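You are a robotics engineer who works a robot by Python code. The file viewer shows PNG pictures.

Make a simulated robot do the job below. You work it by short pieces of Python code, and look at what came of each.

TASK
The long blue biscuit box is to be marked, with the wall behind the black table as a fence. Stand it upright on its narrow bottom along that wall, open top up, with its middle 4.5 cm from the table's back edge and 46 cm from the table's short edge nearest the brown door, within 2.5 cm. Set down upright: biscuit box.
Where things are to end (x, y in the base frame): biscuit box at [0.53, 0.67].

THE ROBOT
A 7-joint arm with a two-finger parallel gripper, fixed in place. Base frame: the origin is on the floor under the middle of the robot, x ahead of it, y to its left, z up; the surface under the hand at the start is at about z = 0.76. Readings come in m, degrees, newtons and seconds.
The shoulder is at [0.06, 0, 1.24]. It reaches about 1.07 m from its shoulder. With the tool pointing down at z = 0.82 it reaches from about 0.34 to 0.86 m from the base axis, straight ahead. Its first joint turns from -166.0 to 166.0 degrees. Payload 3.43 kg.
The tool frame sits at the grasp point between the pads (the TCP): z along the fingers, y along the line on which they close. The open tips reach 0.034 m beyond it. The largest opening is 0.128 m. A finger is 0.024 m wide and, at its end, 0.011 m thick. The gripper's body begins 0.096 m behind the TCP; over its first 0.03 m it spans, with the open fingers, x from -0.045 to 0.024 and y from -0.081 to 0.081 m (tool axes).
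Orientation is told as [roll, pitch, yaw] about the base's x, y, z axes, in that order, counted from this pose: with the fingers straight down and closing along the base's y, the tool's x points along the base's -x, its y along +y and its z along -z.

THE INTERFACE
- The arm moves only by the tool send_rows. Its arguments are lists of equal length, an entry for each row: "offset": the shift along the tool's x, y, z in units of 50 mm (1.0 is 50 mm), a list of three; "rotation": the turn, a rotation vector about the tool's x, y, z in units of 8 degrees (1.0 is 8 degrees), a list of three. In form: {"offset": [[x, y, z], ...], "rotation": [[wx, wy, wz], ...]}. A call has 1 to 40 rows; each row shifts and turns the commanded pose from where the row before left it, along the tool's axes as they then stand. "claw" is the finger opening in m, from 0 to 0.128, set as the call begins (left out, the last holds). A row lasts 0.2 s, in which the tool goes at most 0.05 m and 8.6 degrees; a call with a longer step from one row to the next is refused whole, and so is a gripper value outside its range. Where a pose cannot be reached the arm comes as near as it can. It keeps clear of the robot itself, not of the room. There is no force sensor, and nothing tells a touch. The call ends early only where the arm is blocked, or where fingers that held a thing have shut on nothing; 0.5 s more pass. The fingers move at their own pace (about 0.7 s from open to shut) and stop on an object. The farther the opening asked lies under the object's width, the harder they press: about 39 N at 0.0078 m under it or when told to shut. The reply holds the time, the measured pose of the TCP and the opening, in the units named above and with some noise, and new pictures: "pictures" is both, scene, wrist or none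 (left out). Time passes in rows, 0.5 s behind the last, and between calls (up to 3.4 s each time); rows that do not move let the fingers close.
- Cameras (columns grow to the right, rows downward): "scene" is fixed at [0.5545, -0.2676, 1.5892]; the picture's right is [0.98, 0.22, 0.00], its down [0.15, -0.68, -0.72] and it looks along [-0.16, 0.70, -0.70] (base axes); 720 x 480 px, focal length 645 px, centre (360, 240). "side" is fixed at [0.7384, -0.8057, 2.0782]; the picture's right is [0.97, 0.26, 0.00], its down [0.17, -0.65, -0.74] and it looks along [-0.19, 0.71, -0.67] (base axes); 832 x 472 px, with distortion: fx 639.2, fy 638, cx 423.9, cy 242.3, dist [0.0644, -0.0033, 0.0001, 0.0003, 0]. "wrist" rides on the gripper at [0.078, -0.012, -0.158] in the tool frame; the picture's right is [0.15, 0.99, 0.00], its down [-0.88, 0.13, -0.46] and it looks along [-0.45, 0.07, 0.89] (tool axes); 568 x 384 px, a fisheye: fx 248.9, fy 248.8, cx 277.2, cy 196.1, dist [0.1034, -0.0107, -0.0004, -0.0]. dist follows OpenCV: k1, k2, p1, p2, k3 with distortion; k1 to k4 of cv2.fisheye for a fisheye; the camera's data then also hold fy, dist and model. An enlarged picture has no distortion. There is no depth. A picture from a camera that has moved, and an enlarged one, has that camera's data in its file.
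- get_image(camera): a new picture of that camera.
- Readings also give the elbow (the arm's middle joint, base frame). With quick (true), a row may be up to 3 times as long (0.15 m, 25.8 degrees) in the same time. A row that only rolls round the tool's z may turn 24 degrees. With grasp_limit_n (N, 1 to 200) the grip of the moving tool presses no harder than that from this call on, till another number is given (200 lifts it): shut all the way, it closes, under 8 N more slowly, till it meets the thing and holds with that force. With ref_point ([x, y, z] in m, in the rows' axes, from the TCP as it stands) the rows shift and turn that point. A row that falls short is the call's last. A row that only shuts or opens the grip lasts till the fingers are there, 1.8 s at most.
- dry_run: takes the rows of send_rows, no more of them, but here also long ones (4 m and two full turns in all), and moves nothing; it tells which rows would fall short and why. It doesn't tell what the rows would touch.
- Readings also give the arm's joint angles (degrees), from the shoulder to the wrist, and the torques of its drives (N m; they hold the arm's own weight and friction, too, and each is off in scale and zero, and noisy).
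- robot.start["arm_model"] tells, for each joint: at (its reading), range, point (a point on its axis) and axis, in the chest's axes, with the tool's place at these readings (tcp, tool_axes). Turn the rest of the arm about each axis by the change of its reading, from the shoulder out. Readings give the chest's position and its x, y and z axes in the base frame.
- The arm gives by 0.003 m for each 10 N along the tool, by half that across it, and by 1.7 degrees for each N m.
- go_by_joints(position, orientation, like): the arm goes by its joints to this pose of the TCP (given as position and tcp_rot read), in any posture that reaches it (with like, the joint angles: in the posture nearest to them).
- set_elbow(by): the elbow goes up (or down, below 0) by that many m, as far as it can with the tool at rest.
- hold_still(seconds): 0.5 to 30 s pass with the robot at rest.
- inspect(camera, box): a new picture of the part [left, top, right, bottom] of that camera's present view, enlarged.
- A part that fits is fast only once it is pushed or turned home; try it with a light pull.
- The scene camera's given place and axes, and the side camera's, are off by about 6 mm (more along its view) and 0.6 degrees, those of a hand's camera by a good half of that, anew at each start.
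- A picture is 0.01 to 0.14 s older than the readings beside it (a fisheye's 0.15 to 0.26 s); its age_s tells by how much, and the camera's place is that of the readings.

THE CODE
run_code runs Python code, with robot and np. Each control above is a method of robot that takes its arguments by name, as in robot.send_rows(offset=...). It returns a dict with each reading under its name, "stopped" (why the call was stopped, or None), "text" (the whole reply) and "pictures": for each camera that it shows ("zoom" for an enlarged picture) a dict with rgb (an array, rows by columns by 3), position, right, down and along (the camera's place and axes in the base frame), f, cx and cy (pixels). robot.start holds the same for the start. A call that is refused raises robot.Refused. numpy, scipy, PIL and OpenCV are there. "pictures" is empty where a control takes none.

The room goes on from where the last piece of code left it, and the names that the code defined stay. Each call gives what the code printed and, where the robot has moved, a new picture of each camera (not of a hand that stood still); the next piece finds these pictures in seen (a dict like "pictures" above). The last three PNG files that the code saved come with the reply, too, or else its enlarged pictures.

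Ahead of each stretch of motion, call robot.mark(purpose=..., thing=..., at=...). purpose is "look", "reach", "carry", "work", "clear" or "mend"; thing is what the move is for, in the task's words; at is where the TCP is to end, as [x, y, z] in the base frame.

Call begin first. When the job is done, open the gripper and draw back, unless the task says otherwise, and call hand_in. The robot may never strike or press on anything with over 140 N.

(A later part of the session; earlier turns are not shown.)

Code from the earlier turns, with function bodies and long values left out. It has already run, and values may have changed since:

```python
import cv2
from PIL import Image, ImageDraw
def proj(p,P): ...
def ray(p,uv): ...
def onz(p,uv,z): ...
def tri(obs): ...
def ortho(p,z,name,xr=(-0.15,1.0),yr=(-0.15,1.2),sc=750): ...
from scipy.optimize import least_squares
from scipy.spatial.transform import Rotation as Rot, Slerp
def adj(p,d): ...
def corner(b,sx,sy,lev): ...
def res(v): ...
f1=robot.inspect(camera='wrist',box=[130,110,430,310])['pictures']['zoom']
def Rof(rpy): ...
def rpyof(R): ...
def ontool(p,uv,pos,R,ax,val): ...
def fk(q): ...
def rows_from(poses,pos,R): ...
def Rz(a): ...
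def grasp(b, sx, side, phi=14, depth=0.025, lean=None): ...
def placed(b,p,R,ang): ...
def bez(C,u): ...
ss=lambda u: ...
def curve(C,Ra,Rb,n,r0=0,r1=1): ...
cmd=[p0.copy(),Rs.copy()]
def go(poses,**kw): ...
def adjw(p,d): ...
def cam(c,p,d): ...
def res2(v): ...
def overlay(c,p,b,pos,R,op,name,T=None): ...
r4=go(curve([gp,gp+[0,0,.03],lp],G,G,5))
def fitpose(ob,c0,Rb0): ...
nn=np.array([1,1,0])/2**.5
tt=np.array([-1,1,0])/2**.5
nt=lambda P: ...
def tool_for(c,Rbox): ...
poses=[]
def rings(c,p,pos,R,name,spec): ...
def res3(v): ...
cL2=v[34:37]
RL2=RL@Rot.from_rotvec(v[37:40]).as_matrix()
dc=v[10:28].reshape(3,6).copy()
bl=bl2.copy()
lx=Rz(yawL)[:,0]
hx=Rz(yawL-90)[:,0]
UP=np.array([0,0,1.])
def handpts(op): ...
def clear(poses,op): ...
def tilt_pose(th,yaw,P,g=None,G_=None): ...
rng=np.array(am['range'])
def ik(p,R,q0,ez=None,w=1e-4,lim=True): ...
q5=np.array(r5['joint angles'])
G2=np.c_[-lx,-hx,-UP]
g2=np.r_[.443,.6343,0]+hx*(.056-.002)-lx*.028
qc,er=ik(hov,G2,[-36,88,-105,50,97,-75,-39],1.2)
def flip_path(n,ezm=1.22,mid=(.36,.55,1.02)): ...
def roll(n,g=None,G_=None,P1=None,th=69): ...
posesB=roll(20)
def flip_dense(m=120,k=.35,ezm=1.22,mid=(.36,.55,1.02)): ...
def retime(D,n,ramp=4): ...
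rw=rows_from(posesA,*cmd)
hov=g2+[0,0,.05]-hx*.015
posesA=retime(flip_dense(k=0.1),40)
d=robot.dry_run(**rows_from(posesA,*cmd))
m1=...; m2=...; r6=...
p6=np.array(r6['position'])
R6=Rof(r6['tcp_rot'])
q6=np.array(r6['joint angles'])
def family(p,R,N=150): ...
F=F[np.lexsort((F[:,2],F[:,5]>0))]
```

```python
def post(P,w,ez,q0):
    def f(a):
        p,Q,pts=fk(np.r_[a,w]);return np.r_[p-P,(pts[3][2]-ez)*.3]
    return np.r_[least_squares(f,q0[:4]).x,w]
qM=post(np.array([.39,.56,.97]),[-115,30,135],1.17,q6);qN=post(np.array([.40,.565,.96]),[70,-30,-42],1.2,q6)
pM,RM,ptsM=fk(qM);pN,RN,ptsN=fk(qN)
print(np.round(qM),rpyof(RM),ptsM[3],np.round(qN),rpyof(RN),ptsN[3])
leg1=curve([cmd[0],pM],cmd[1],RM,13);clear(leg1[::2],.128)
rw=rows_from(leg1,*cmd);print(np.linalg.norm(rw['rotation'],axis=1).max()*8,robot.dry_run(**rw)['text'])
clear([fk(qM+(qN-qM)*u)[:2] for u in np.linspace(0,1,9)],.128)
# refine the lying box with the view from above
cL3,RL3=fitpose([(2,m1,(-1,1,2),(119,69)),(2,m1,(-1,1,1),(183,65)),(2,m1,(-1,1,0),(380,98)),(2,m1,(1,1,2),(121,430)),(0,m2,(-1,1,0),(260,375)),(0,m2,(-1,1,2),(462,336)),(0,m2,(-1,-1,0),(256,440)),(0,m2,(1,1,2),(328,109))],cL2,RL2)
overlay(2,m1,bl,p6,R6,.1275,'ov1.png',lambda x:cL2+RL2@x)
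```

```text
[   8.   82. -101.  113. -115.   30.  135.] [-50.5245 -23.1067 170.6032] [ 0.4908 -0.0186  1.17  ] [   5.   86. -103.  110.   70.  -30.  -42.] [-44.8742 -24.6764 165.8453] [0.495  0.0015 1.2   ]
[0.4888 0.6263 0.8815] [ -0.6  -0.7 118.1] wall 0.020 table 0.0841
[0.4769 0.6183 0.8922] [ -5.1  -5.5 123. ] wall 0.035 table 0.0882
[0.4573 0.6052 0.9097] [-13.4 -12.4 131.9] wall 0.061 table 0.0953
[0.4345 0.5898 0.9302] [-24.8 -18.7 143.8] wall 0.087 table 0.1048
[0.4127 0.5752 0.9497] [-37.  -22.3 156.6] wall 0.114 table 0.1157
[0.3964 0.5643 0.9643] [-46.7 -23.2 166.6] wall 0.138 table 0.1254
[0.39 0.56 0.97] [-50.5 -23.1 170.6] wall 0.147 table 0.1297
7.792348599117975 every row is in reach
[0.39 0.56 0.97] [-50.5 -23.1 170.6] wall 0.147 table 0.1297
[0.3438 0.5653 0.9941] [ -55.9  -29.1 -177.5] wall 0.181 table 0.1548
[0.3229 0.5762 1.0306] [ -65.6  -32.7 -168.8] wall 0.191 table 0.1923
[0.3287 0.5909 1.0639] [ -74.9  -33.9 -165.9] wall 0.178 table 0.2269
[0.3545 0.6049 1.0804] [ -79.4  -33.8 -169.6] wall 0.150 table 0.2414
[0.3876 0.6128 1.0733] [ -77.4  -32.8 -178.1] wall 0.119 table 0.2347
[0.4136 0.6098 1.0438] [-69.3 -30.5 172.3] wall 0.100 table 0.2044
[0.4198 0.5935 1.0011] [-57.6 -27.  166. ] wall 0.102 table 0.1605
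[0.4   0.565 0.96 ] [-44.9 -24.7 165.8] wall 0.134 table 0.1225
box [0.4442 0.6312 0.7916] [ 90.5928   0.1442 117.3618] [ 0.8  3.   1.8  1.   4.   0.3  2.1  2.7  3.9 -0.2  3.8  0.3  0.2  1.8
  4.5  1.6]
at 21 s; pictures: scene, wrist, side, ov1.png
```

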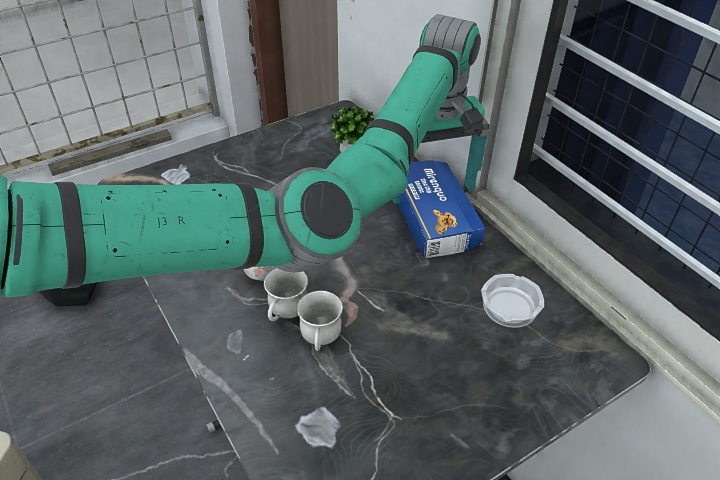

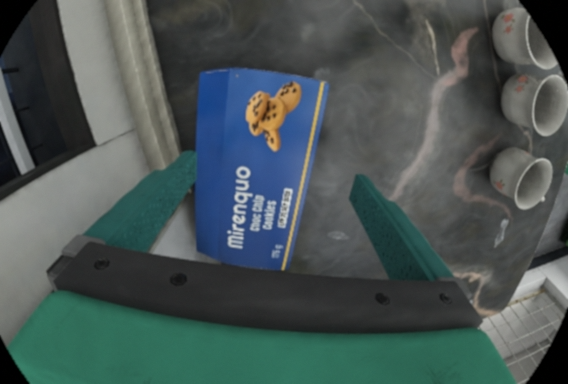

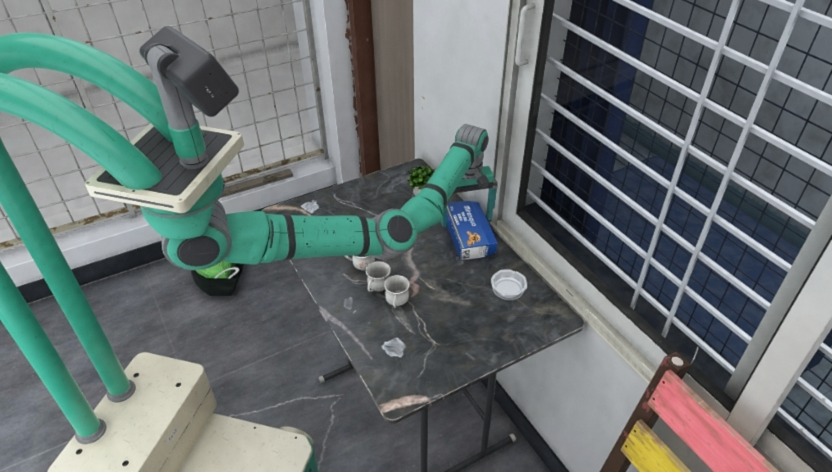

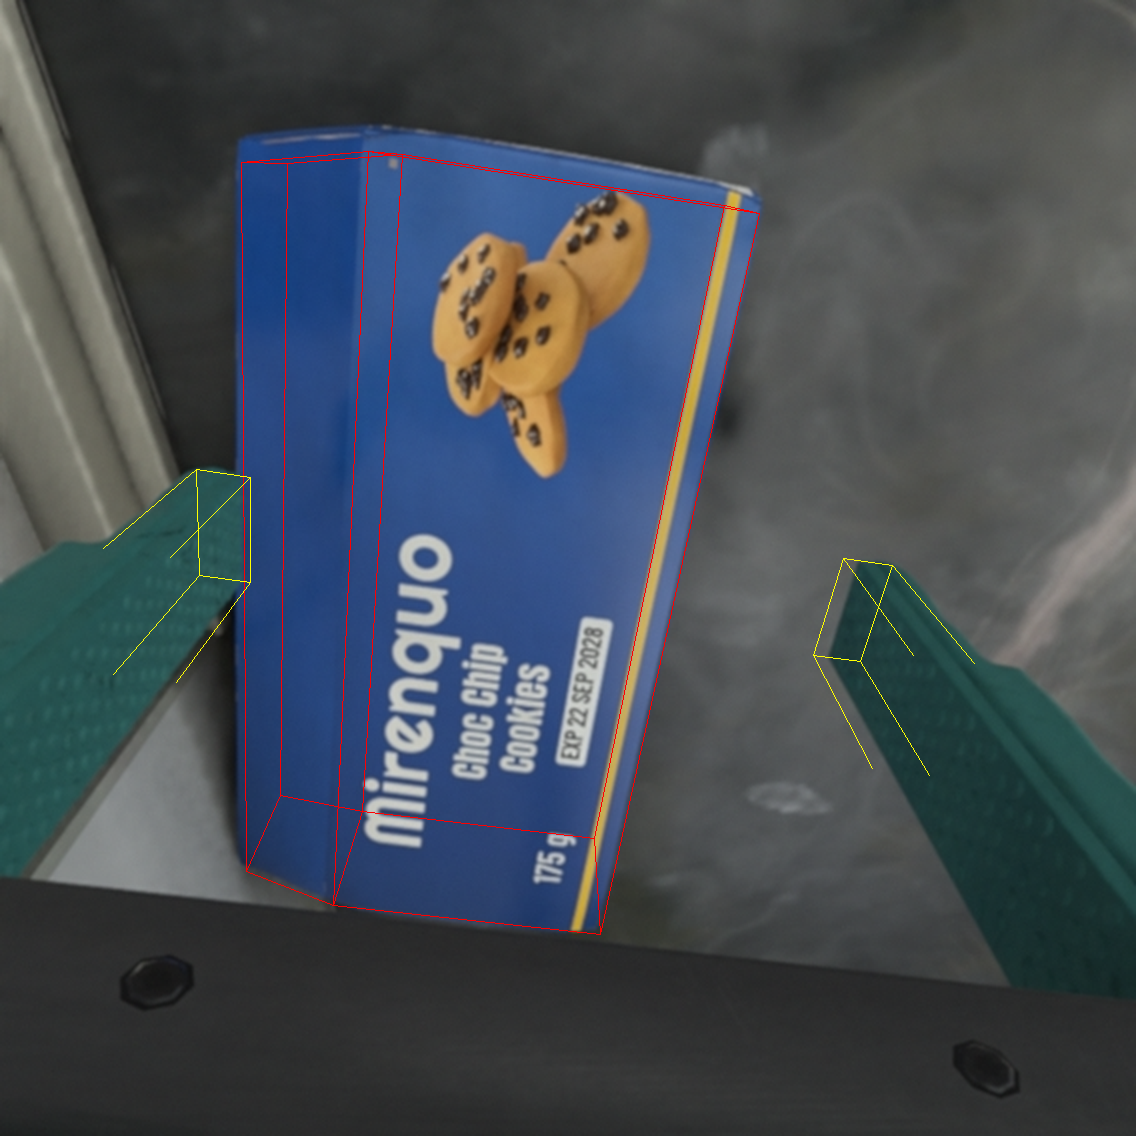

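```python
robot.mark(purpose='mend',thing='biscuit box',at=pN.tolist())
r7=go(leg1);q7=np.array(r7['joint angles'])
path=[fk(q7+(qN-q7)*u)[:2] for u in np.linspace(0,1,9)];clear(path,.128)
wallmin=min(.894-((p+handpts(.128)@R.T)@nn).max() for p,R in path);zmin=min((p+handpts(.128)@R.T)[:,2].min() for p,R in path)
if r7['stopped'] is None and wallmin>.07 and zmin>.87:
    r8=robot.go_by_joints(position=pN.tolist(),orientation=rpyof(RN).tolist(),like=qN.tolist());print(r8['text'])
    cmd[:]=[pN.copy(),RN.copy()]
```

```text
max step 0.017369447255034004 7.792348599117975
time: 23.7
position: [0.3881, 0.5588, 0.9714]
tcp_rot: [-50.6, -23.1, 170.2]
opening: 0.1275
joint angles: [-2.7, 36.0, -55.8, 113.4, -125.7, 76.5, 103.8]
joint torques: [0.54, 22.52, 6.55, 6.75, -0.07, -0.87, 0.13]
elbow: [0.3309, 0.0436, 0.9035]
joints allow a turn about the tool's z of: [80.0, -360.0]
chest position: [0.0604, -0.001, 1.2402]
chest axes: [[1.0, 0.0001, 0.0001], [-0.0001, 1.0, 0.0], [-0.0001, 0.0, 1.0]]
cmd [0.39 0.56 0.97] [-50.5245 -23.1067 170.6032]
[0.3891 0.5573 0.9713] [-50.5 -23.2 170.2] wall 0.150 table 0.1310
[0.3    0.5798 1.0448] [ -67.7  -21.5 -160.7] wall 0.207 table 0.2014
[0.2418 0.5766 1.1192] [ -84.3  -17.9 -141.8] wall 0.218 table 0.2724
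[0.2256 0.5746 1.1822] [ -98.4  -16.3 -134.1] wall 0.221 table 0.3190
[0.2464 0.5901 1.2164] [-107.2  -19.3 -136.4] wall 0.210 table 0.3413
[0.2897 0.6191 1.206 ] [-106.5  -26.1 -146.8] wall 0.193 table 0.3335
[0.3389 0.6399 1.1471] [ -93.1  -31.6 -163.9] wall 0.143 table 0.2989
[0.3793 0.6263 1.0547] [-70.  -30.8 177.5] wall 0.113 table 0.2155
[0.4   0.565 0.96 ] [-44.9 -24.7 165.8] wall 0.134 table 0.1225
time: 30.1
position: [0.4014, 0.566, 0.9594]
tcp_rot: [-44.9, -24.7, 165.8]
opening: 0.1275
joint angles: [5.3, 84.1, -101.6, 109.8, 70.0, -31.8, -43.3]
joint torques: [0.39, 26.52, 12.94, 1.74, -0.37, 1.31, 0.0]
elbow: [0.4925, -0.0029, 1.1854]
chest position: [0.0605, -0.0009, 1.2402]
chest axes: [[1.0, -0.0002, 0.0001], [0.0002, 1.0, -0.0001], [-0.0001, 0.0001, 1.0]]
at 30 s; pictures: scene, wrist, side
```

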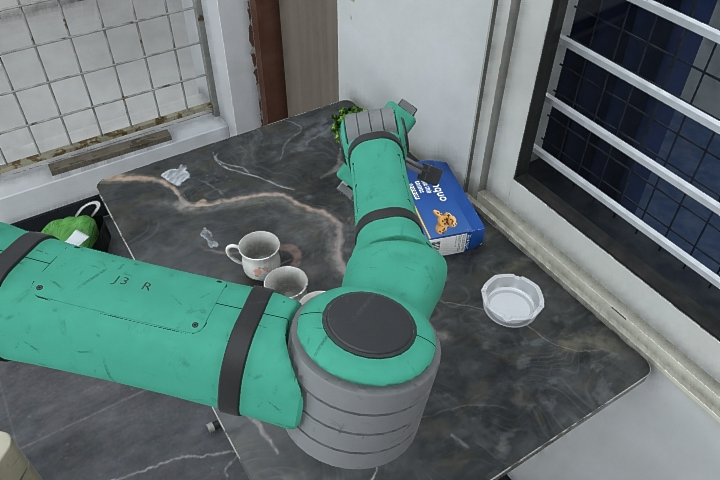

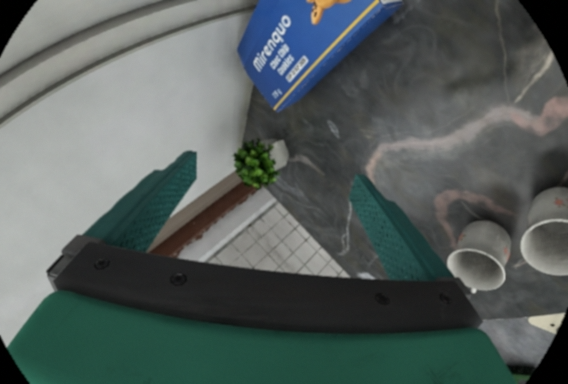

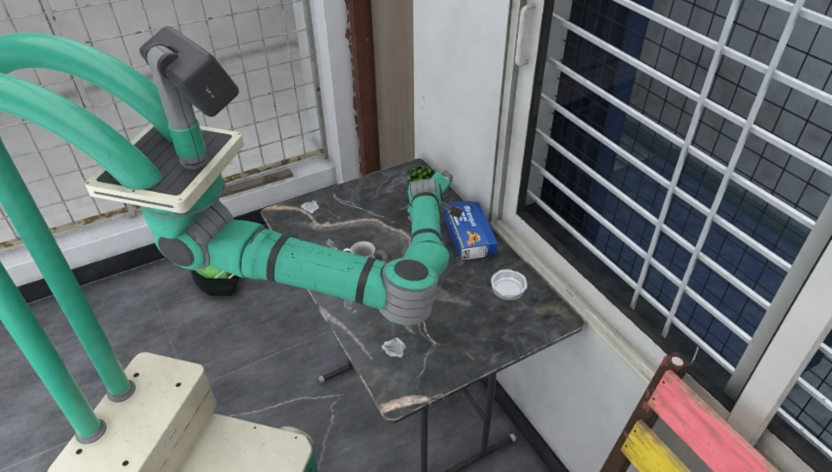

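```python
def emu(q,poses,sub=3):
    q=np.array(q,float);out=[]
    for p,R in poses:
        for k in range(sub+2):
            a,Q,pts=fk(q);e=np.r_[p-a,Rot.from_matrix(R@Q.T).as_rotvec()]
            J=np.zeros((6,7))
            for j in range(7):
                dq=np.zeros(7);dq[j]=.01;b,Q2,_=fk(q+dq);J[:,j]=np.r_[b-a,Rot.from_matrix(Q2@Q.T).as_rotvec()]/.01
            q=q+np.linalg.pinv(J)@e/max(1,sub-k)
        out.append(q.copy())
    return out
print('check leg1',np.round(emu(q6,leg1)[-1]),q7)
print('check carry',np.round(emu(r4['joint angles'],poses)[-1]),q5)
q8=np.array(r8['joint angles'])
g2=np.r_[.4435,.633,0]+hx*(.056-.0015)-lx*.027;g2[2]=.831
hov=g2+[0,0,.035]-hx*.002
leg3=curve([pN,hov+[0,0,.04]-hx*.02,hov],RN,G2,15,0,.95);clear(leg3[::2],.128)
posesB=roll(20)
allp=leg3+[(g2,G2)]+posesB+[(posesB[-1][0]-nn*.04,posesB[-1][1])]
print(robot.dry_run(**rows_from(allp,*cmd))['text'])
for q in emu(q8,allp)[::3]:print(np.round(q),fk(q)[2][3])
```

```text
check leg1 [  -3.   36.  -55.  113. -125.   76.  103.] [  -2.7   36.   -55.8  113.4 -125.7   76.5  103.8]
check carry [ -34.   86. -100.   55.  -87.   61. -135.] [ -33.7   86.4  -99.9   55.1  -87.5   60.9 -134.6]
[0.4015 0.566  0.9591] [-44.1 -24.6 165. ] wall 0.132 table 0.1219
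[0.4118 0.5732 0.9523] [-38.6 -24.  159.2] wall 0.117 table 0.1179
[0.4293 0.5853 0.9404] [-29.6 -21.7 149.7] wall 0.094 table 0.1116
[0.4503 0.5996 0.9246] [-19.6 -17.3 139.1] wall 0.069 table 0.1039
[0.4712 0.6137 0.9065] [-10.8 -11.3 129.5] wall 0.045 table 0.0951
[0.4885 0.6249 0.8881] [ -4.4  -5.1 122.4] wall 0.022 table 0.0850
[0.4992 0.6314 0.8726] [ -0.7  -0.9 118.2] wall 0.009 table 0.0750
[0.5025 0.6332 0.866 ] [  0.    0.  117.4] wall 0.005 table 0.0695
every row is in reach
[   5.   84. -102.  109.   70.  -33.  -43.] [0.4939 0.0017 1.1894]
[  -0.   87. -101.  104.   73.  -40.  -36.] [0.4939 0.0402 1.2099]
[ -10.   90. -102.   91.   83.  -53.  -32.] [0.4818 0.1126 1.2323]
[ -22.   90. -104.   71.   93.  -66.  -32.] [0.45   0.1957 1.229 ]
[ -32.   87. -105.   52.   97.  -75.  -36.] [0.4096 0.2592 1.2086]
[ -35.   84. -106.   44.   97.  -74.  -39.] [0.392  0.2767 1.1808]
[ -31.   86. -108.   56.   92.  -70.  -30.] [0.4128 0.2534 1.199 ]
[ -26.   91. -114.   76.   76.  -61.  -11.] [0.4347 0.2236 1.2333]
[ -24.   94. -120.   91.   49.  -59.   10.] [0.4453 0.205  1.2465]
[ -21.   90. -124.   98.   21.  -63.   24.] [0.4546 0.1852 1.217 ]
[ -19.   86. -128.   97.    1.  -65.   31.] [0.4573 0.1711 1.1816]
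[ -19.   84. -128.   93.   -2.  -64.   33.] [0.4558 0.1708 1.1714]
[ -17.   84. -129.   99.   -4.  -69.   33.] [0.4608 0.158  1.1697]
at 30 s; pictures: scene, wrist, side
```

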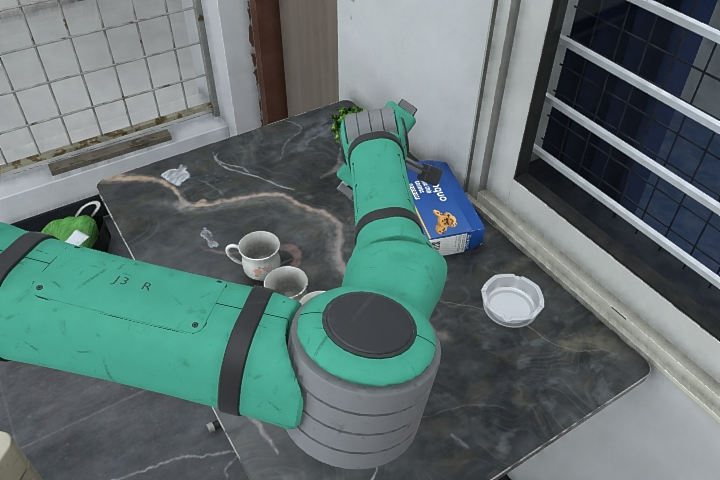

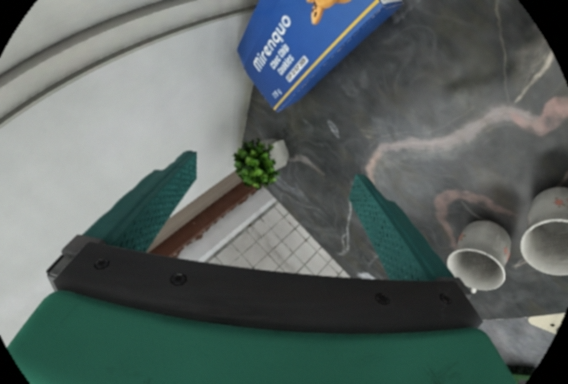

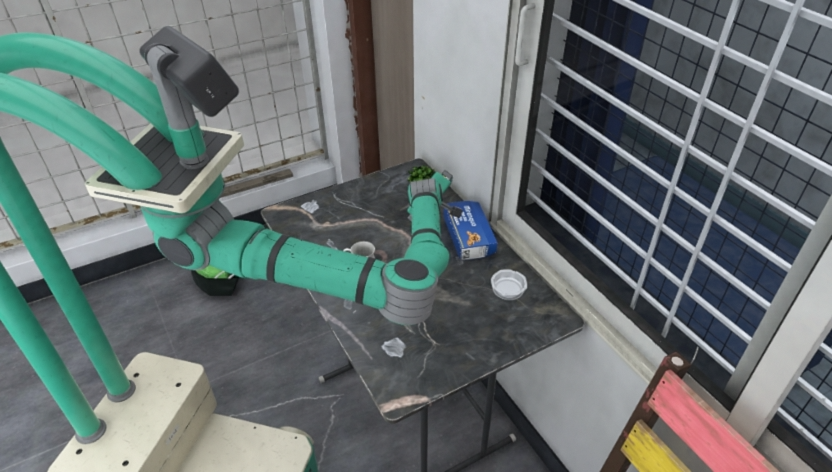

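```python
robot.mark(purpose='mend',thing='biscuit box',at=g2.tolist())
r9=go(leg3)
p9=np.array(r9['position']);R9=Rof(r9['tcp_rot'])
n1=robot.inspect(camera='wrist',box=[150,60,410,300])['pictures']['zoom']
n2=robot.inspect(camera='scene',box=[350,130,560,270])['pictures']['zoom']
overlay(2,n1,bl,p9,R9,.1275,'ov1.png',lambda x:cL3+RL3@x);overlay(0,n2,bl,p9,R9,.1275,'ov2.png',lambda x:cL3+RL3@x)
```

```text
max step 0.01566378295776123 6.500413645528668
time: 34.2
position: [0.5041, 0.6322, 0.866]
tcp_rot: [0.1, 0.0, 117.4]
opening: 0.1275
joint angles: [-32.9, 86.1, -104.3, 48.0, 96.8, -76.7, -36.9]
joint torques: [0.7, 38.03, 8.98, -1.58, -0.31, 0.27, 0.11]
elbow: [0.4034, 0.2675, 1.1962]
joints allow a turn about the tool's z of: [210.0, -130.0]
chest position: [0.0604, -0.0009, 1.2402]
chest axes: [[1.0, 0.0001, 0.0], [-0.0001, 1.0, -0.0001], [0.0, 0.0001, 1.0]]
cmd [0.5025 0.6332 0.866 ] [  0.     0.   117.45]
at 34 s; pictures: scene, wrist, side, ov1.png, ov2.png
```

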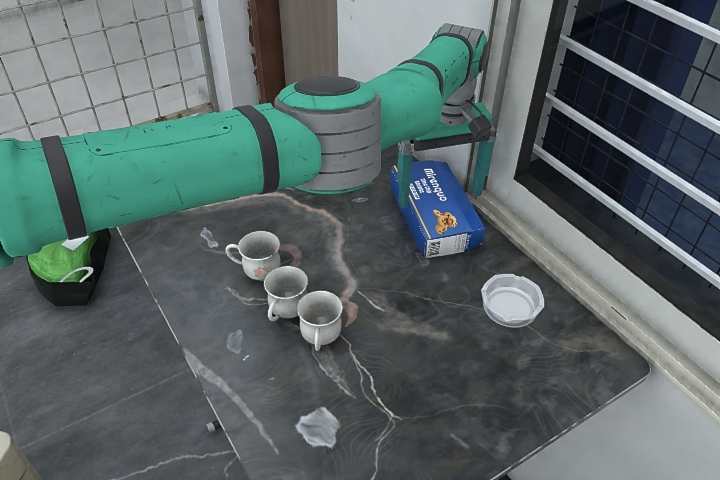

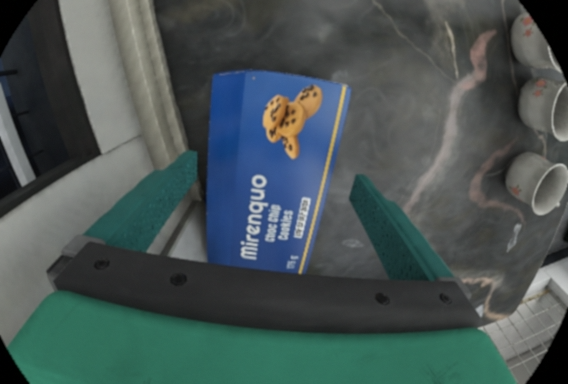

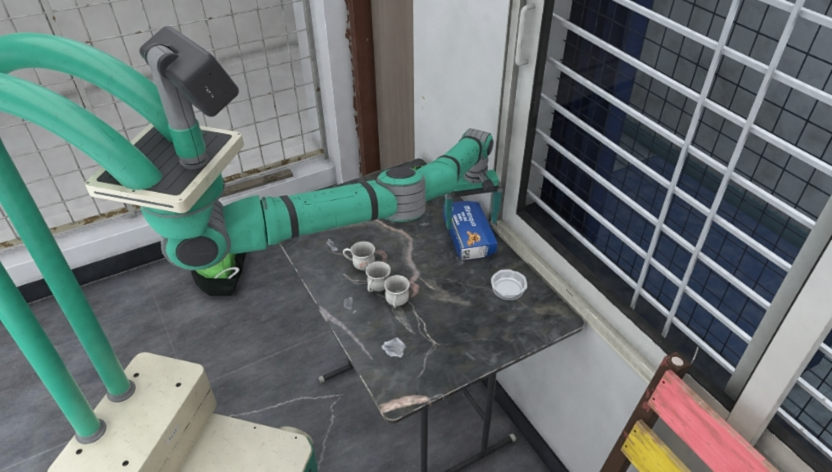

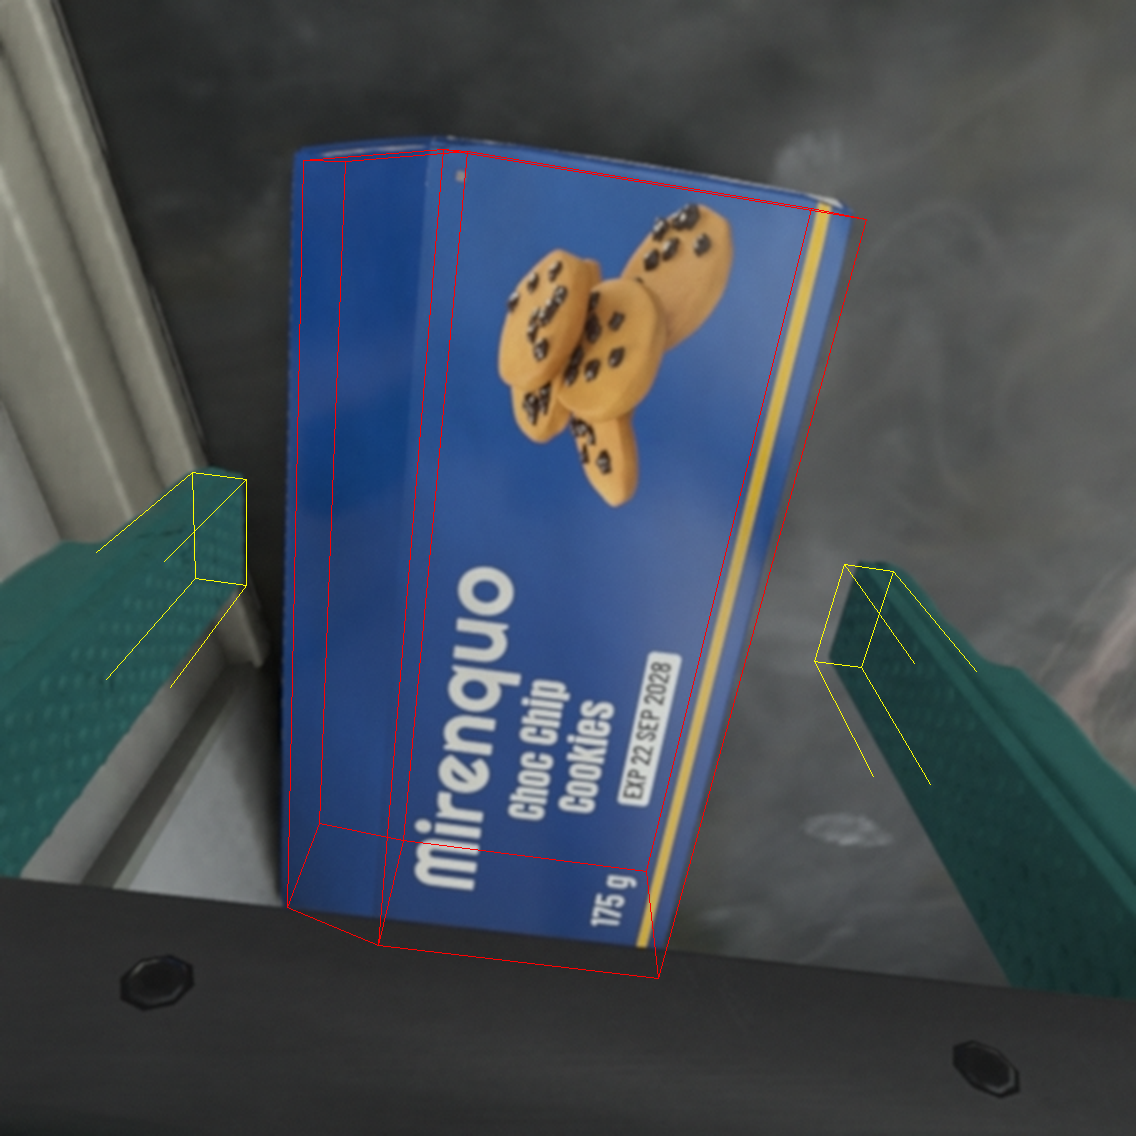

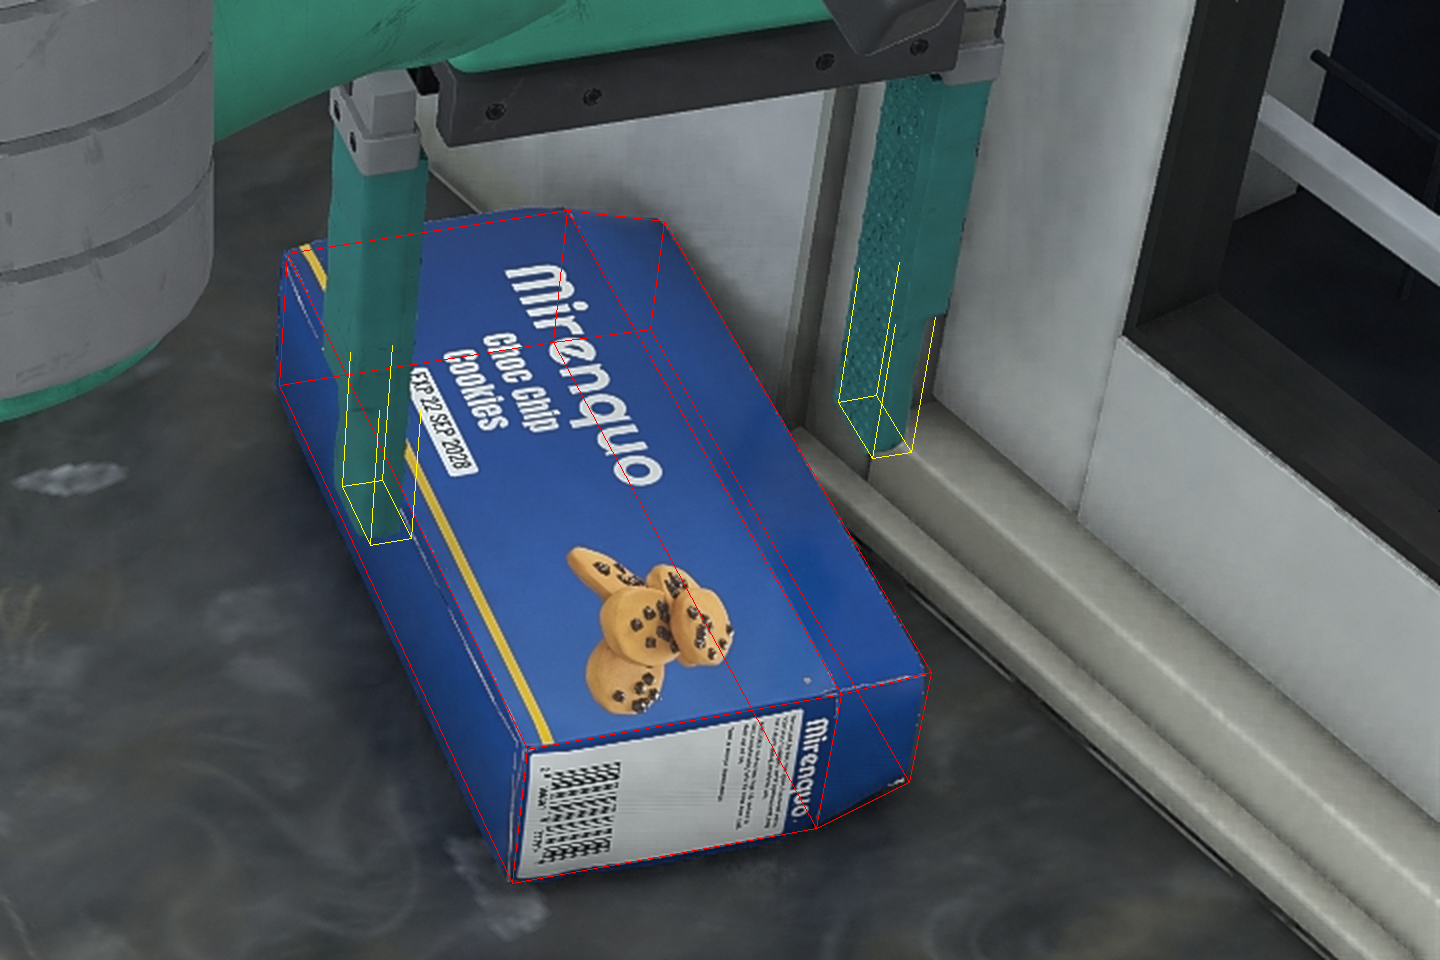

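```python
g2[2]=.8305
r10=go(curve([hov,hov+hx*.002-UP*.01,g2],G2,G2,5))
if r10['stopped'] is None and abs(r10['position'][2]-g2[2])<.003:
    r11=robot.send_rows(offset=[[0,0,0]],rotation=[[0,0,0]],claw=0.0,grasp_limit_n=28);print(r11['text'])
    p11=np.array(r11['position']);R11=Rof(r11['tcp_rot'])
u1=robot.inspect(camera='wrist',box=[150,60,410,300])['pictures']['zoom']
u2=robot.inspect(camera='scene',box=[350,130,560,270])['pictures']['zoom']
```

```text
max step 0.010536896683450729 1.2574250041721822e-14
time: 35.5
position: [0.5044, 0.6335, 0.8297]
tcp_rot: [0.1, 0.0, 117.4]
opening: 0.1275
joint angles: [-34.4, 83.0, -104.0, 44.3, 95.2, -75.2, -38.6]
joint torques: [0.3, 37.68, 7.98, -1.73, -0.44, 0.38, 0.06]
elbow: [0.3952, 0.2746, 1.1766]
joints allow a turn about the tool's z of: [210.0, -130.0]
chest position: [0.0604, -0.0009, 1.2402]
chest axes: [[1.0, 0.0, 0.0001], [0.0, 1.0, -0.0001], [-0.0001, 0.0001, 1.0]]
cmd [0.5043 0.6342 0.8305] [  0.     0.   117.45]
time: 36.5
position: [0.5046, 0.6331, 0.8292]
tcp_rot: [0.0, 0.0, 117.4]
opening: 0.1073
joint angles: [-34.2, 82.9, -104.1, 44.6, 95.0, -75.0, -38.5]
joint torques: [-0.29, 38.46, 7.25, -0.81, -0.33, 0.28, 0.17]
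elbow: [0.3946, 0.2729, 1.1789]
joints allow a turn about the tool's z of: [210.0, -130.0]
chest position: [0.0603, -0.0009, 1.2402]
chest axes: [[1.0, 0.0001, 0.0001], [-0.0001, 1.0, -0.0001], [-0.0001, 0.0001, 1.0]]
at 37 s; pictures: scene, wrist, side, 081_zoom.png, 082_zoom.png
```

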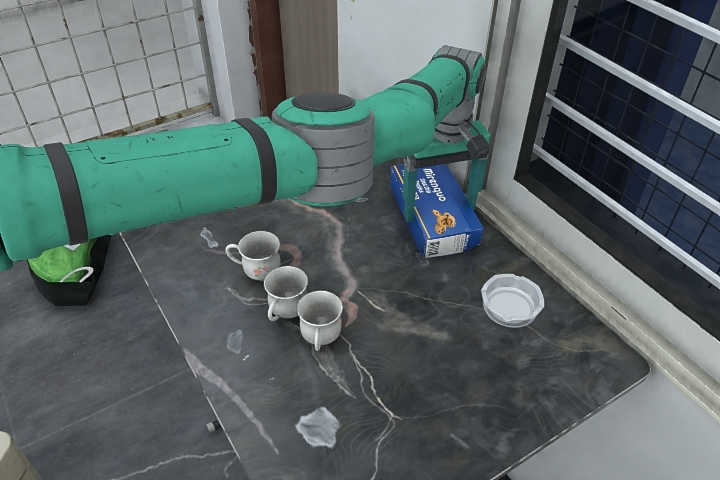

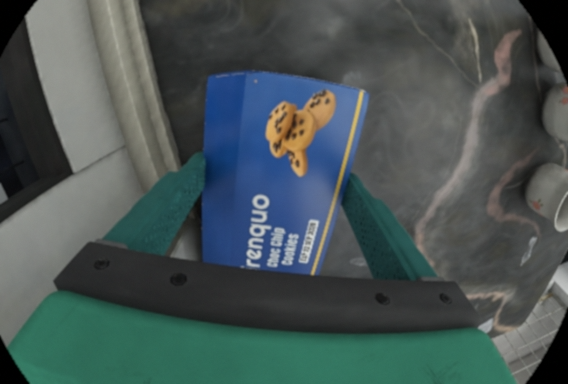

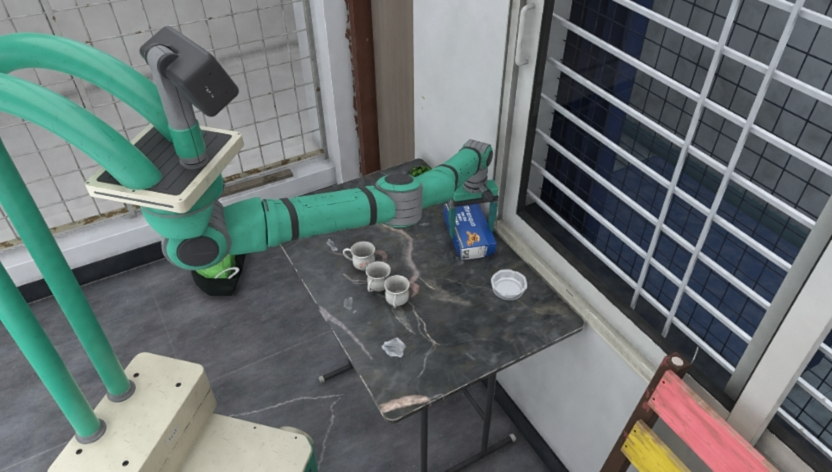

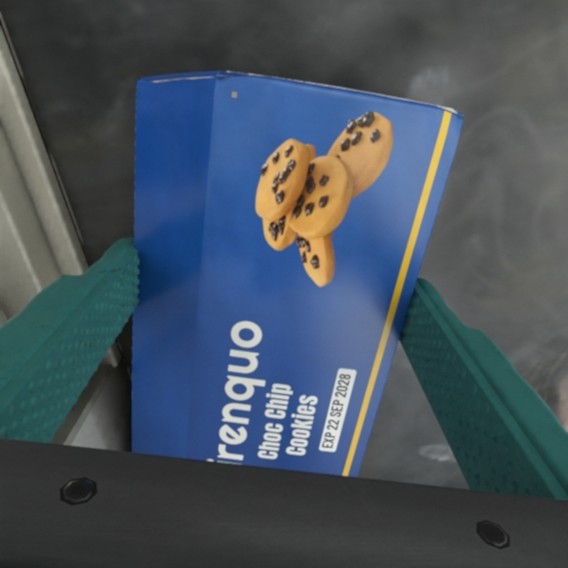

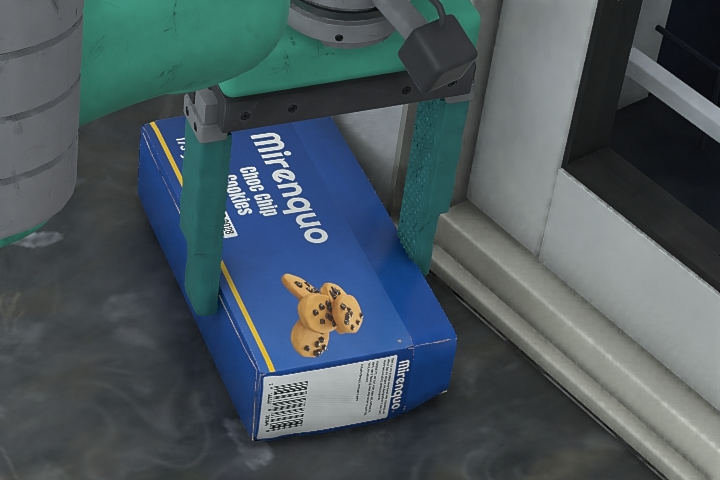

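```python
zt=.763
P_0=g2-hx*.0545+lx*.027;P_0[2]=zt+.001
P_1=.849*nn+.102*tt+[0,0,zt+.001+.004]
posesB=roll(22)
clear(posesB[-3:],.108)
robot.mark(purpose='mend',thing='biscuit box',at=posesB[-1][0].tolist())
r12=go(posesB,claw=0.0,grasp_limit_n=18)
p12=np.array(r12['position']);R12=Rof(r12['tcp_rot'])
w1=robot.inspect(camera='wrist',box=[150,60,410,300])['pictures']['zoom']
w2=robot.inspect(camera='scene',box=[350,130,560,270])['pictures']['zoom']
w3=robot.inspect(camera='side',box=[400,180,541,260])['pictures']['zoom']
```

```text
[0.5138 0.6217 0.845 ] [-69.   0. 135.] wall 0.036 table 0.0092
[0.5163 0.6229 0.8442] [-69.   0. 135.] wall 0.033 table 0.0083
[0.5172 0.6233 0.8427] [-69.   0. 135.] wall 0.033 table 0.0068
max step 0.0064556840143544505 5.784060272528957
time: 41.4
position: [0.5176, 0.6237, 0.842]
tcp_rot: [-68.7, -0.1, 134.8]
opening: 0.1074
joint angles: [-17.6, 82.2, -125.3, 93.1, -2.8, -63.6, 29.0]
joint torques: [0.24, 32.01, 11.43, -0.03, -1.81, -0.62, 0.12]
elbow: [0.4574, 0.1604, 1.1587]
joints allow a turn about the tool's z of: [230.0, -220.0]
chest position: [0.0604, -0.0008, 1.2402]
chest axes: [[1.0, 0.0001, 0.0001], [-0.0001, 1.0, -0.0002], [-0.0001, 0.0002, 1.0]]
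cmd [0.5172 0.6233 0.8427] [-69.   0. 135.]
at 41 s; pictures: scene, wrist, side, 085_zoom.png, 086_zoom.png, 087_zoom.png
```

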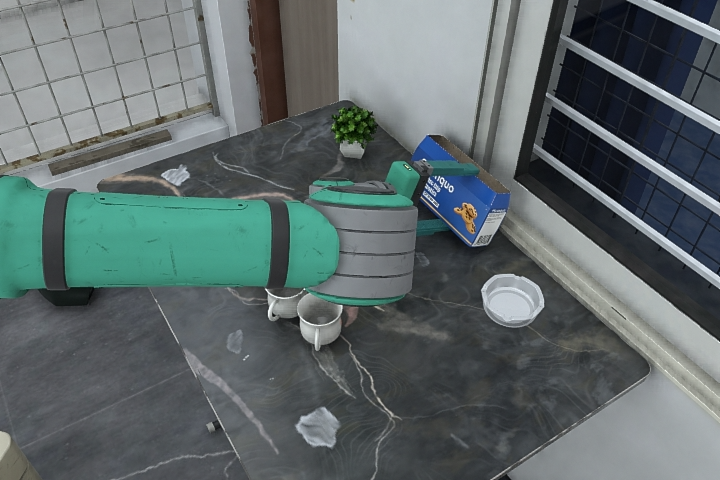

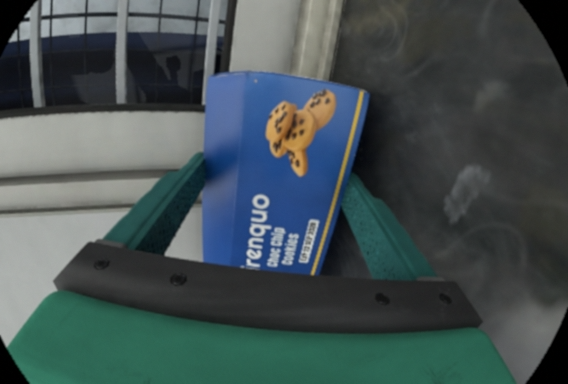

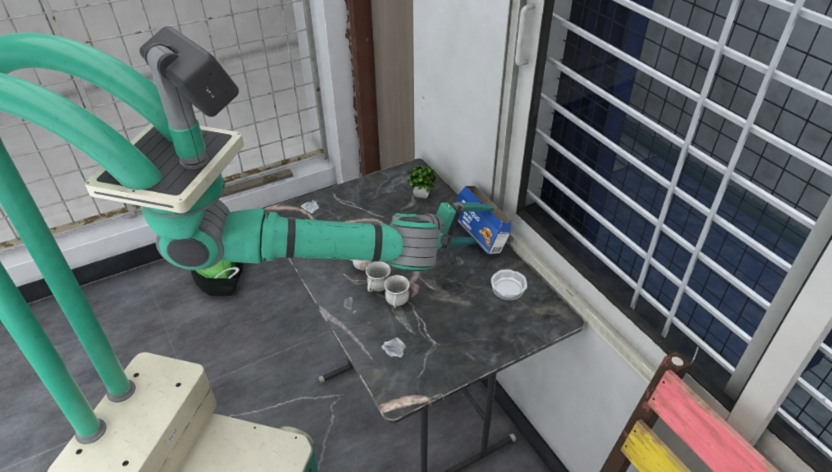

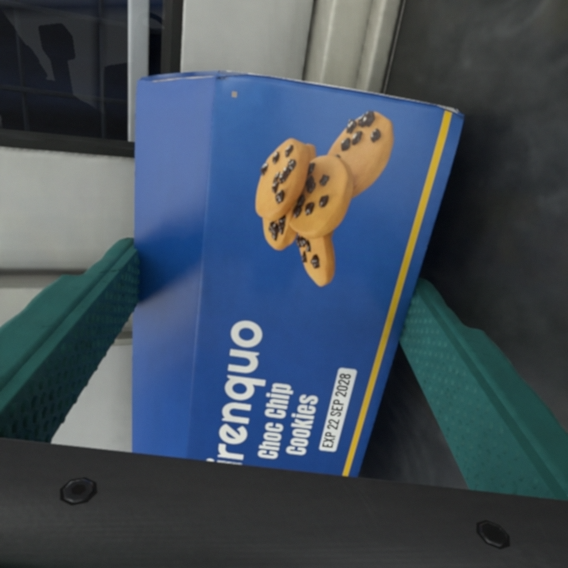

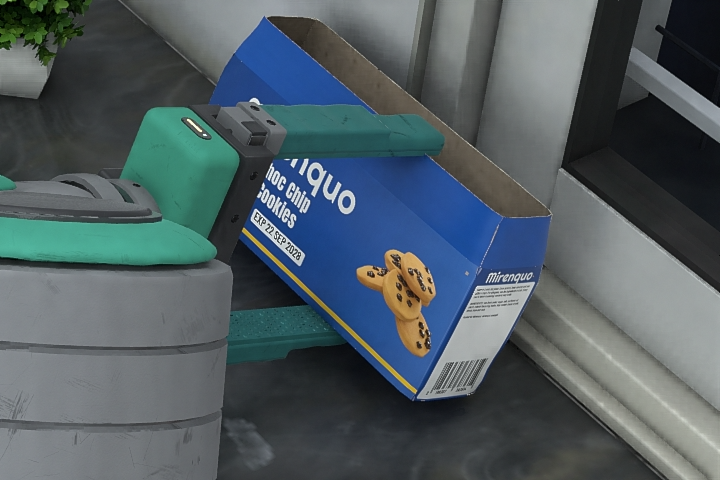

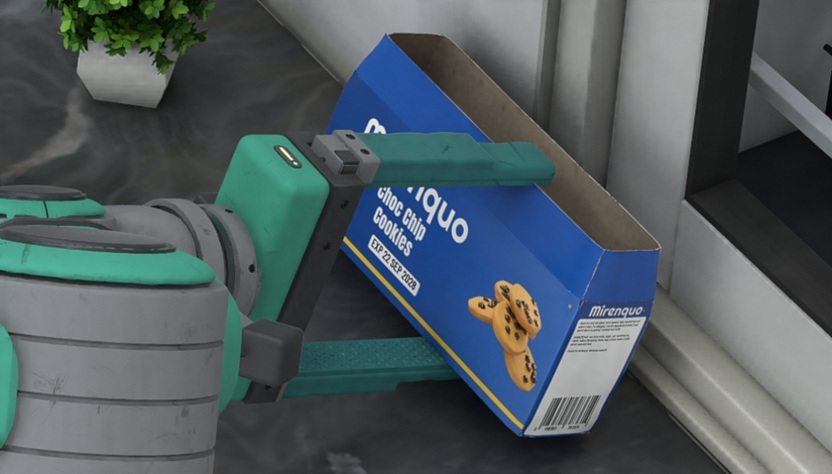

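```python
x1=robot.inspect(camera='wrist',box=[400,60,540,260])['pictures']['zoom']
def patch(c,p,z,ctr,h=.035,sc=3000,d=None):
    xs=np.arange(-h,h,1/sc);X,Y=np.meshgrid(ctr[0]+xs,ctr[1]-xs)
    uv=proj(cam(c,p,dc if d is None else d),np.stack([X,Y,np.full_like(X,z)],-1)).astype(np.float32)
    im=cv2.remap(np.ascontiguousarray(p['rgb']),uv[...,0],uv[...,1],cv2.INTER_CUBIC).astype(float)
    im=np.clip((im-np.median(im))*4+100,0,255).astype(np.uint8);im[::30]//=2;im[:,::30]//=2;return im
rows_=[np.hstack([patch(c,p,z,(.485,.545)) for c,p in[(2,x1),(2,u1),(2,n1),(2,f1),(0,w2)]]) for z in(.757,.760,.763,.766)]
Image.fromarray(np.vstack(rows_)).save('pt.png');print(x1['position'])
cT,RT=fitpose([(0,w2,(1,1,2),(264,16)),(0,w2,(1,-1,2),(316,17)),(0,w2,(-1,1,2),(501,217)),(0,w2,(-1,-1,2),(552,214)),(0,w2,(-1,1,0),(415,401)),(0,w2,(-1,-1,0),(473,395)),(2,w1,(-1,1,2),(136,80)),(2,w1,(-1,1,0),(464,115)),(2,w1,(-1,1,1),(218,73)),
(1,w3,(1,1,2),(387,33)),(1,w3,(1,-1,2),(444,35)),(1,w3,(-1,1,2),(603,250)),(1,w3,(-1,-1,2),(661,249)),(1,w3,(-1,1,0),(523,436)),(1,w3,(-1,-1,0),(589,431))],P_1,Rz(135)@Rot.from_euler('x',21,degrees=True).as_matrix())
print([cT+RT@corner(bl,a,-1,0) for a in(1,-1)])
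```

```text
[0.4705 0.4684 0.9094]
box [0.5104 0.6574 0.7763] [ 20.9165  -0.6603 134.7308] [ 0.3 -0.8 -0.2 -1.1  1.4 -0.8  2.3 -1.4 -1.6  3.4  2.5  0.6 -3.6  1.2
  2.7  2.9 -1.3  1.8 -1.4  0.1 -0.5 -1.8  1.   0.2  2.1 -1.4 -2.2  5.3
  2.6  4.3]
[array([0.4525, 0.7477, 0.7689]), array([0.6   , 0.5988, 0.7665])]
at 41 s; pictures: pt.png
```

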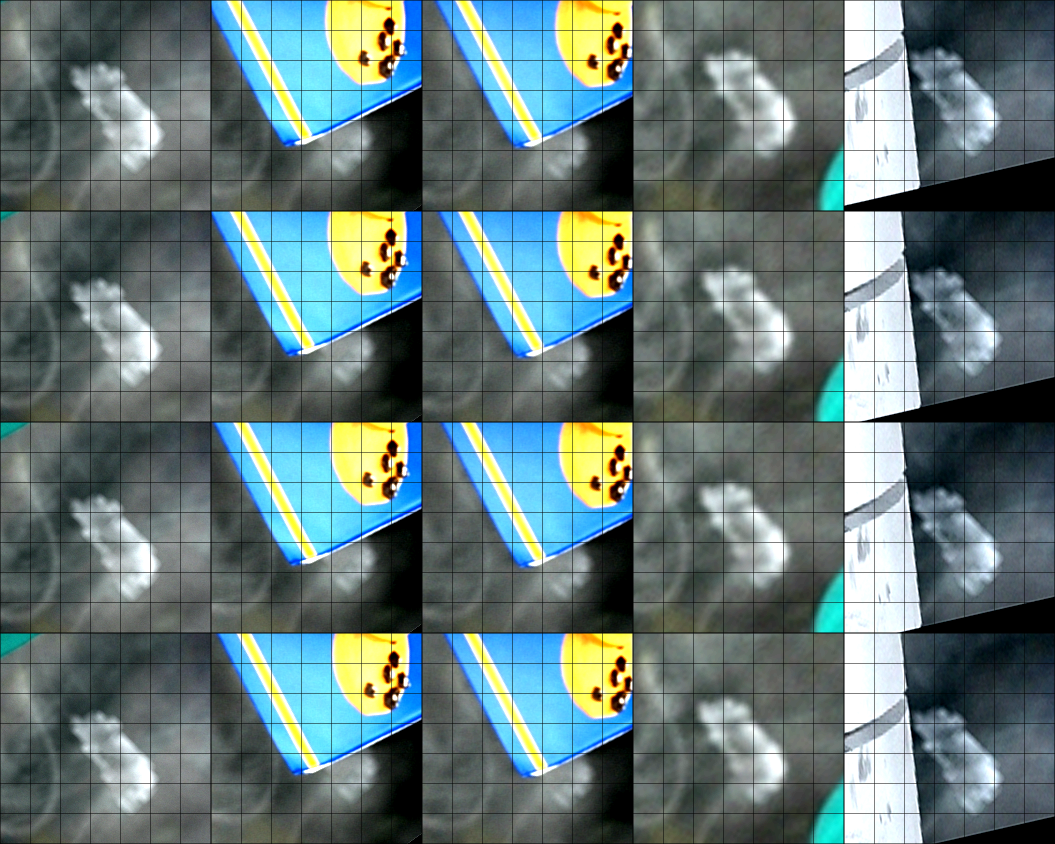

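```python
P_2=.852*nn+.102*tt+[0,0,zt+.0005]
pz,Rz_,_=tilt_pose(70,135,P_2);clear([(pz,Rz_)],.1074)
robot.mark(purpose='carry',thing='biscuit box',at=pz.tolist())
r13=go(curve([cmd[0],pz],cmd[1],Rz_,3))
w4=robot.inspect(camera='wrist',box=[150,60,410,300])['pictures']['zoom']
w5=robot.inspect(camera='side',box=[400,180,541,260])['pictures']['zoom']
```

```text
[0.5184 0.6245 0.8375] [-70.   0. 135.] wall 0.032 table 0.0020
max step 0.002659219200736354 0.48148148148147224
time: 42.4
position: [0.5193, 0.6242, 0.8365]
tcp_rot: [-70.1, -0.1, 134.9]
opening: 0.1074
joint angles: [-17.7, 81.0, -125.6, 92.0, -5.2, -64.0, 29.8]
joint torques: [0.8, 32.18, 11.53, 0.31, -1.88, -0.61, 0.21]
elbow: [0.4566, 0.1606, 1.1493]
joints allow a turn about the tool's z of: [230.0, -220.0]
chest position: [0.0604, -0.0009, 1.2402]
chest axes: [[1.0, 0.0001, 0.0], [-0.0001, 1.0, -0.0001], [0.0, 0.0001, 1.0]]
cmd [0.5184 0.6245 0.8375] [-70.   0. 135.]
at 42 s; pictures: scene, wrist, side, 091_zoom.png, 092_zoom.png
```

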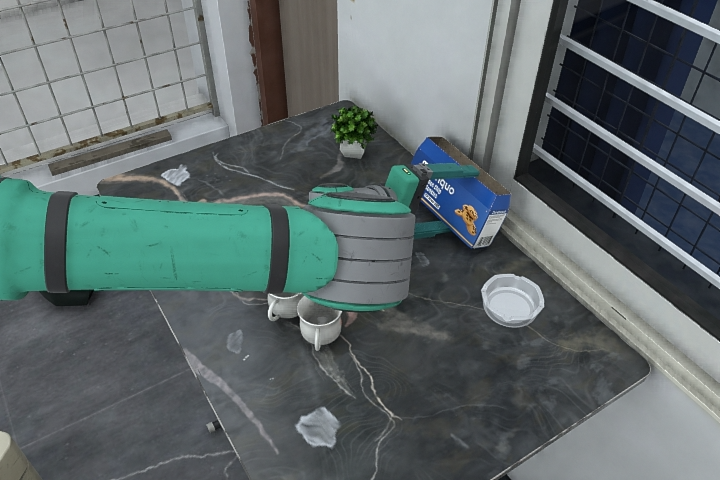

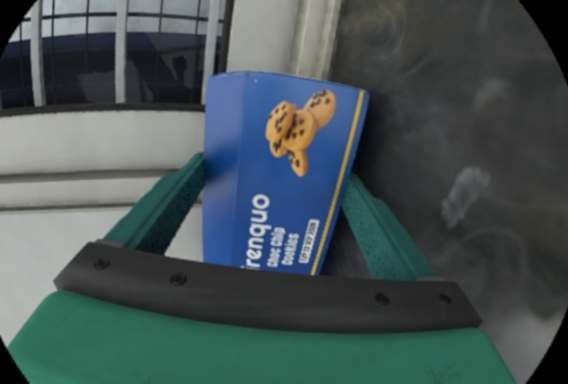

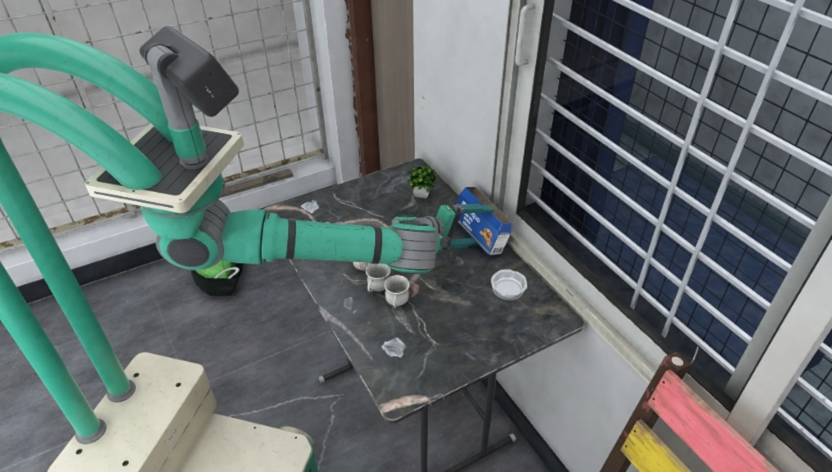

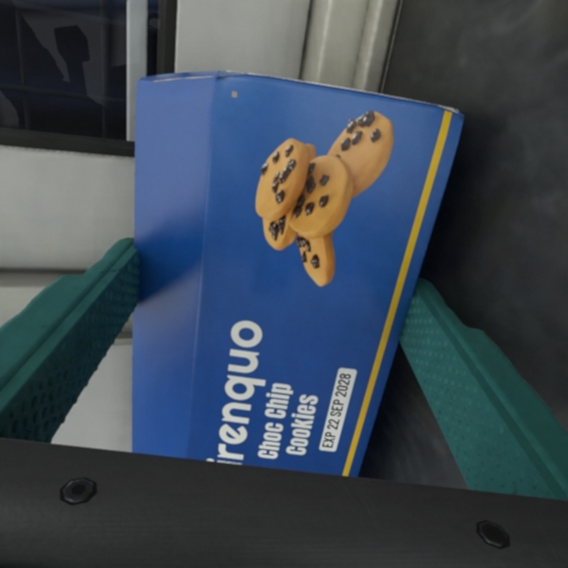

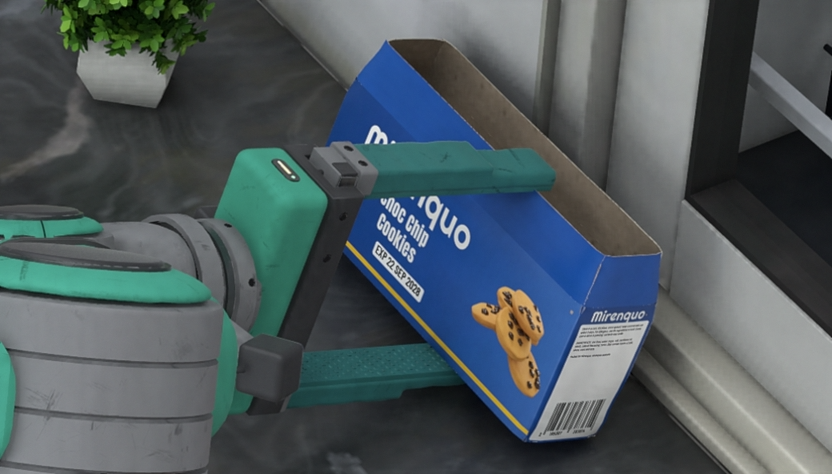

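```python
robot.mark(purpose='clear',thing='biscuit box',at=(pz-nn*.03).tolist())
r14=robot.send_rows(offset=[[0,0,0]],rotation=[[0,0,0]],claw=0.115);print(r14['text'])
w4=robot.inspect(camera='wrist',box=[150,60,410,300])['pictures']['zoom']
w5=robot.inspect(camera='side',box=[400,180,541,260])['pictures']['zoom']
```

```text
time: 43.0
position: [0.5193, 0.6241, 0.8362]
tcp_rot: [-70.0, -0.1, 134.8]
opening: 0.1147
joint angles: [-17.7, 81.0, -125.6, 92.0, -5.2, -64.0, 29.8]
joint torques: [0.21, 31.05, 11.07, -0.07, -1.41, -0.55, 0.19]
elbow: [0.4566, 0.1606, 1.1493]
joints allow a turn about the tool's z of: [230.0, -220.0]
chest position: [0.0604, -0.0009, 1.2402]
chest axes: [[1.0, 0.0001, 0.0001], [-0.0001, 1.0, -0.0001], [-0.0001, 0.0001, 1.0]]
at 43 s; pictures: scene, wrist, side, 095_zoom.png, 096_zoom.png
```

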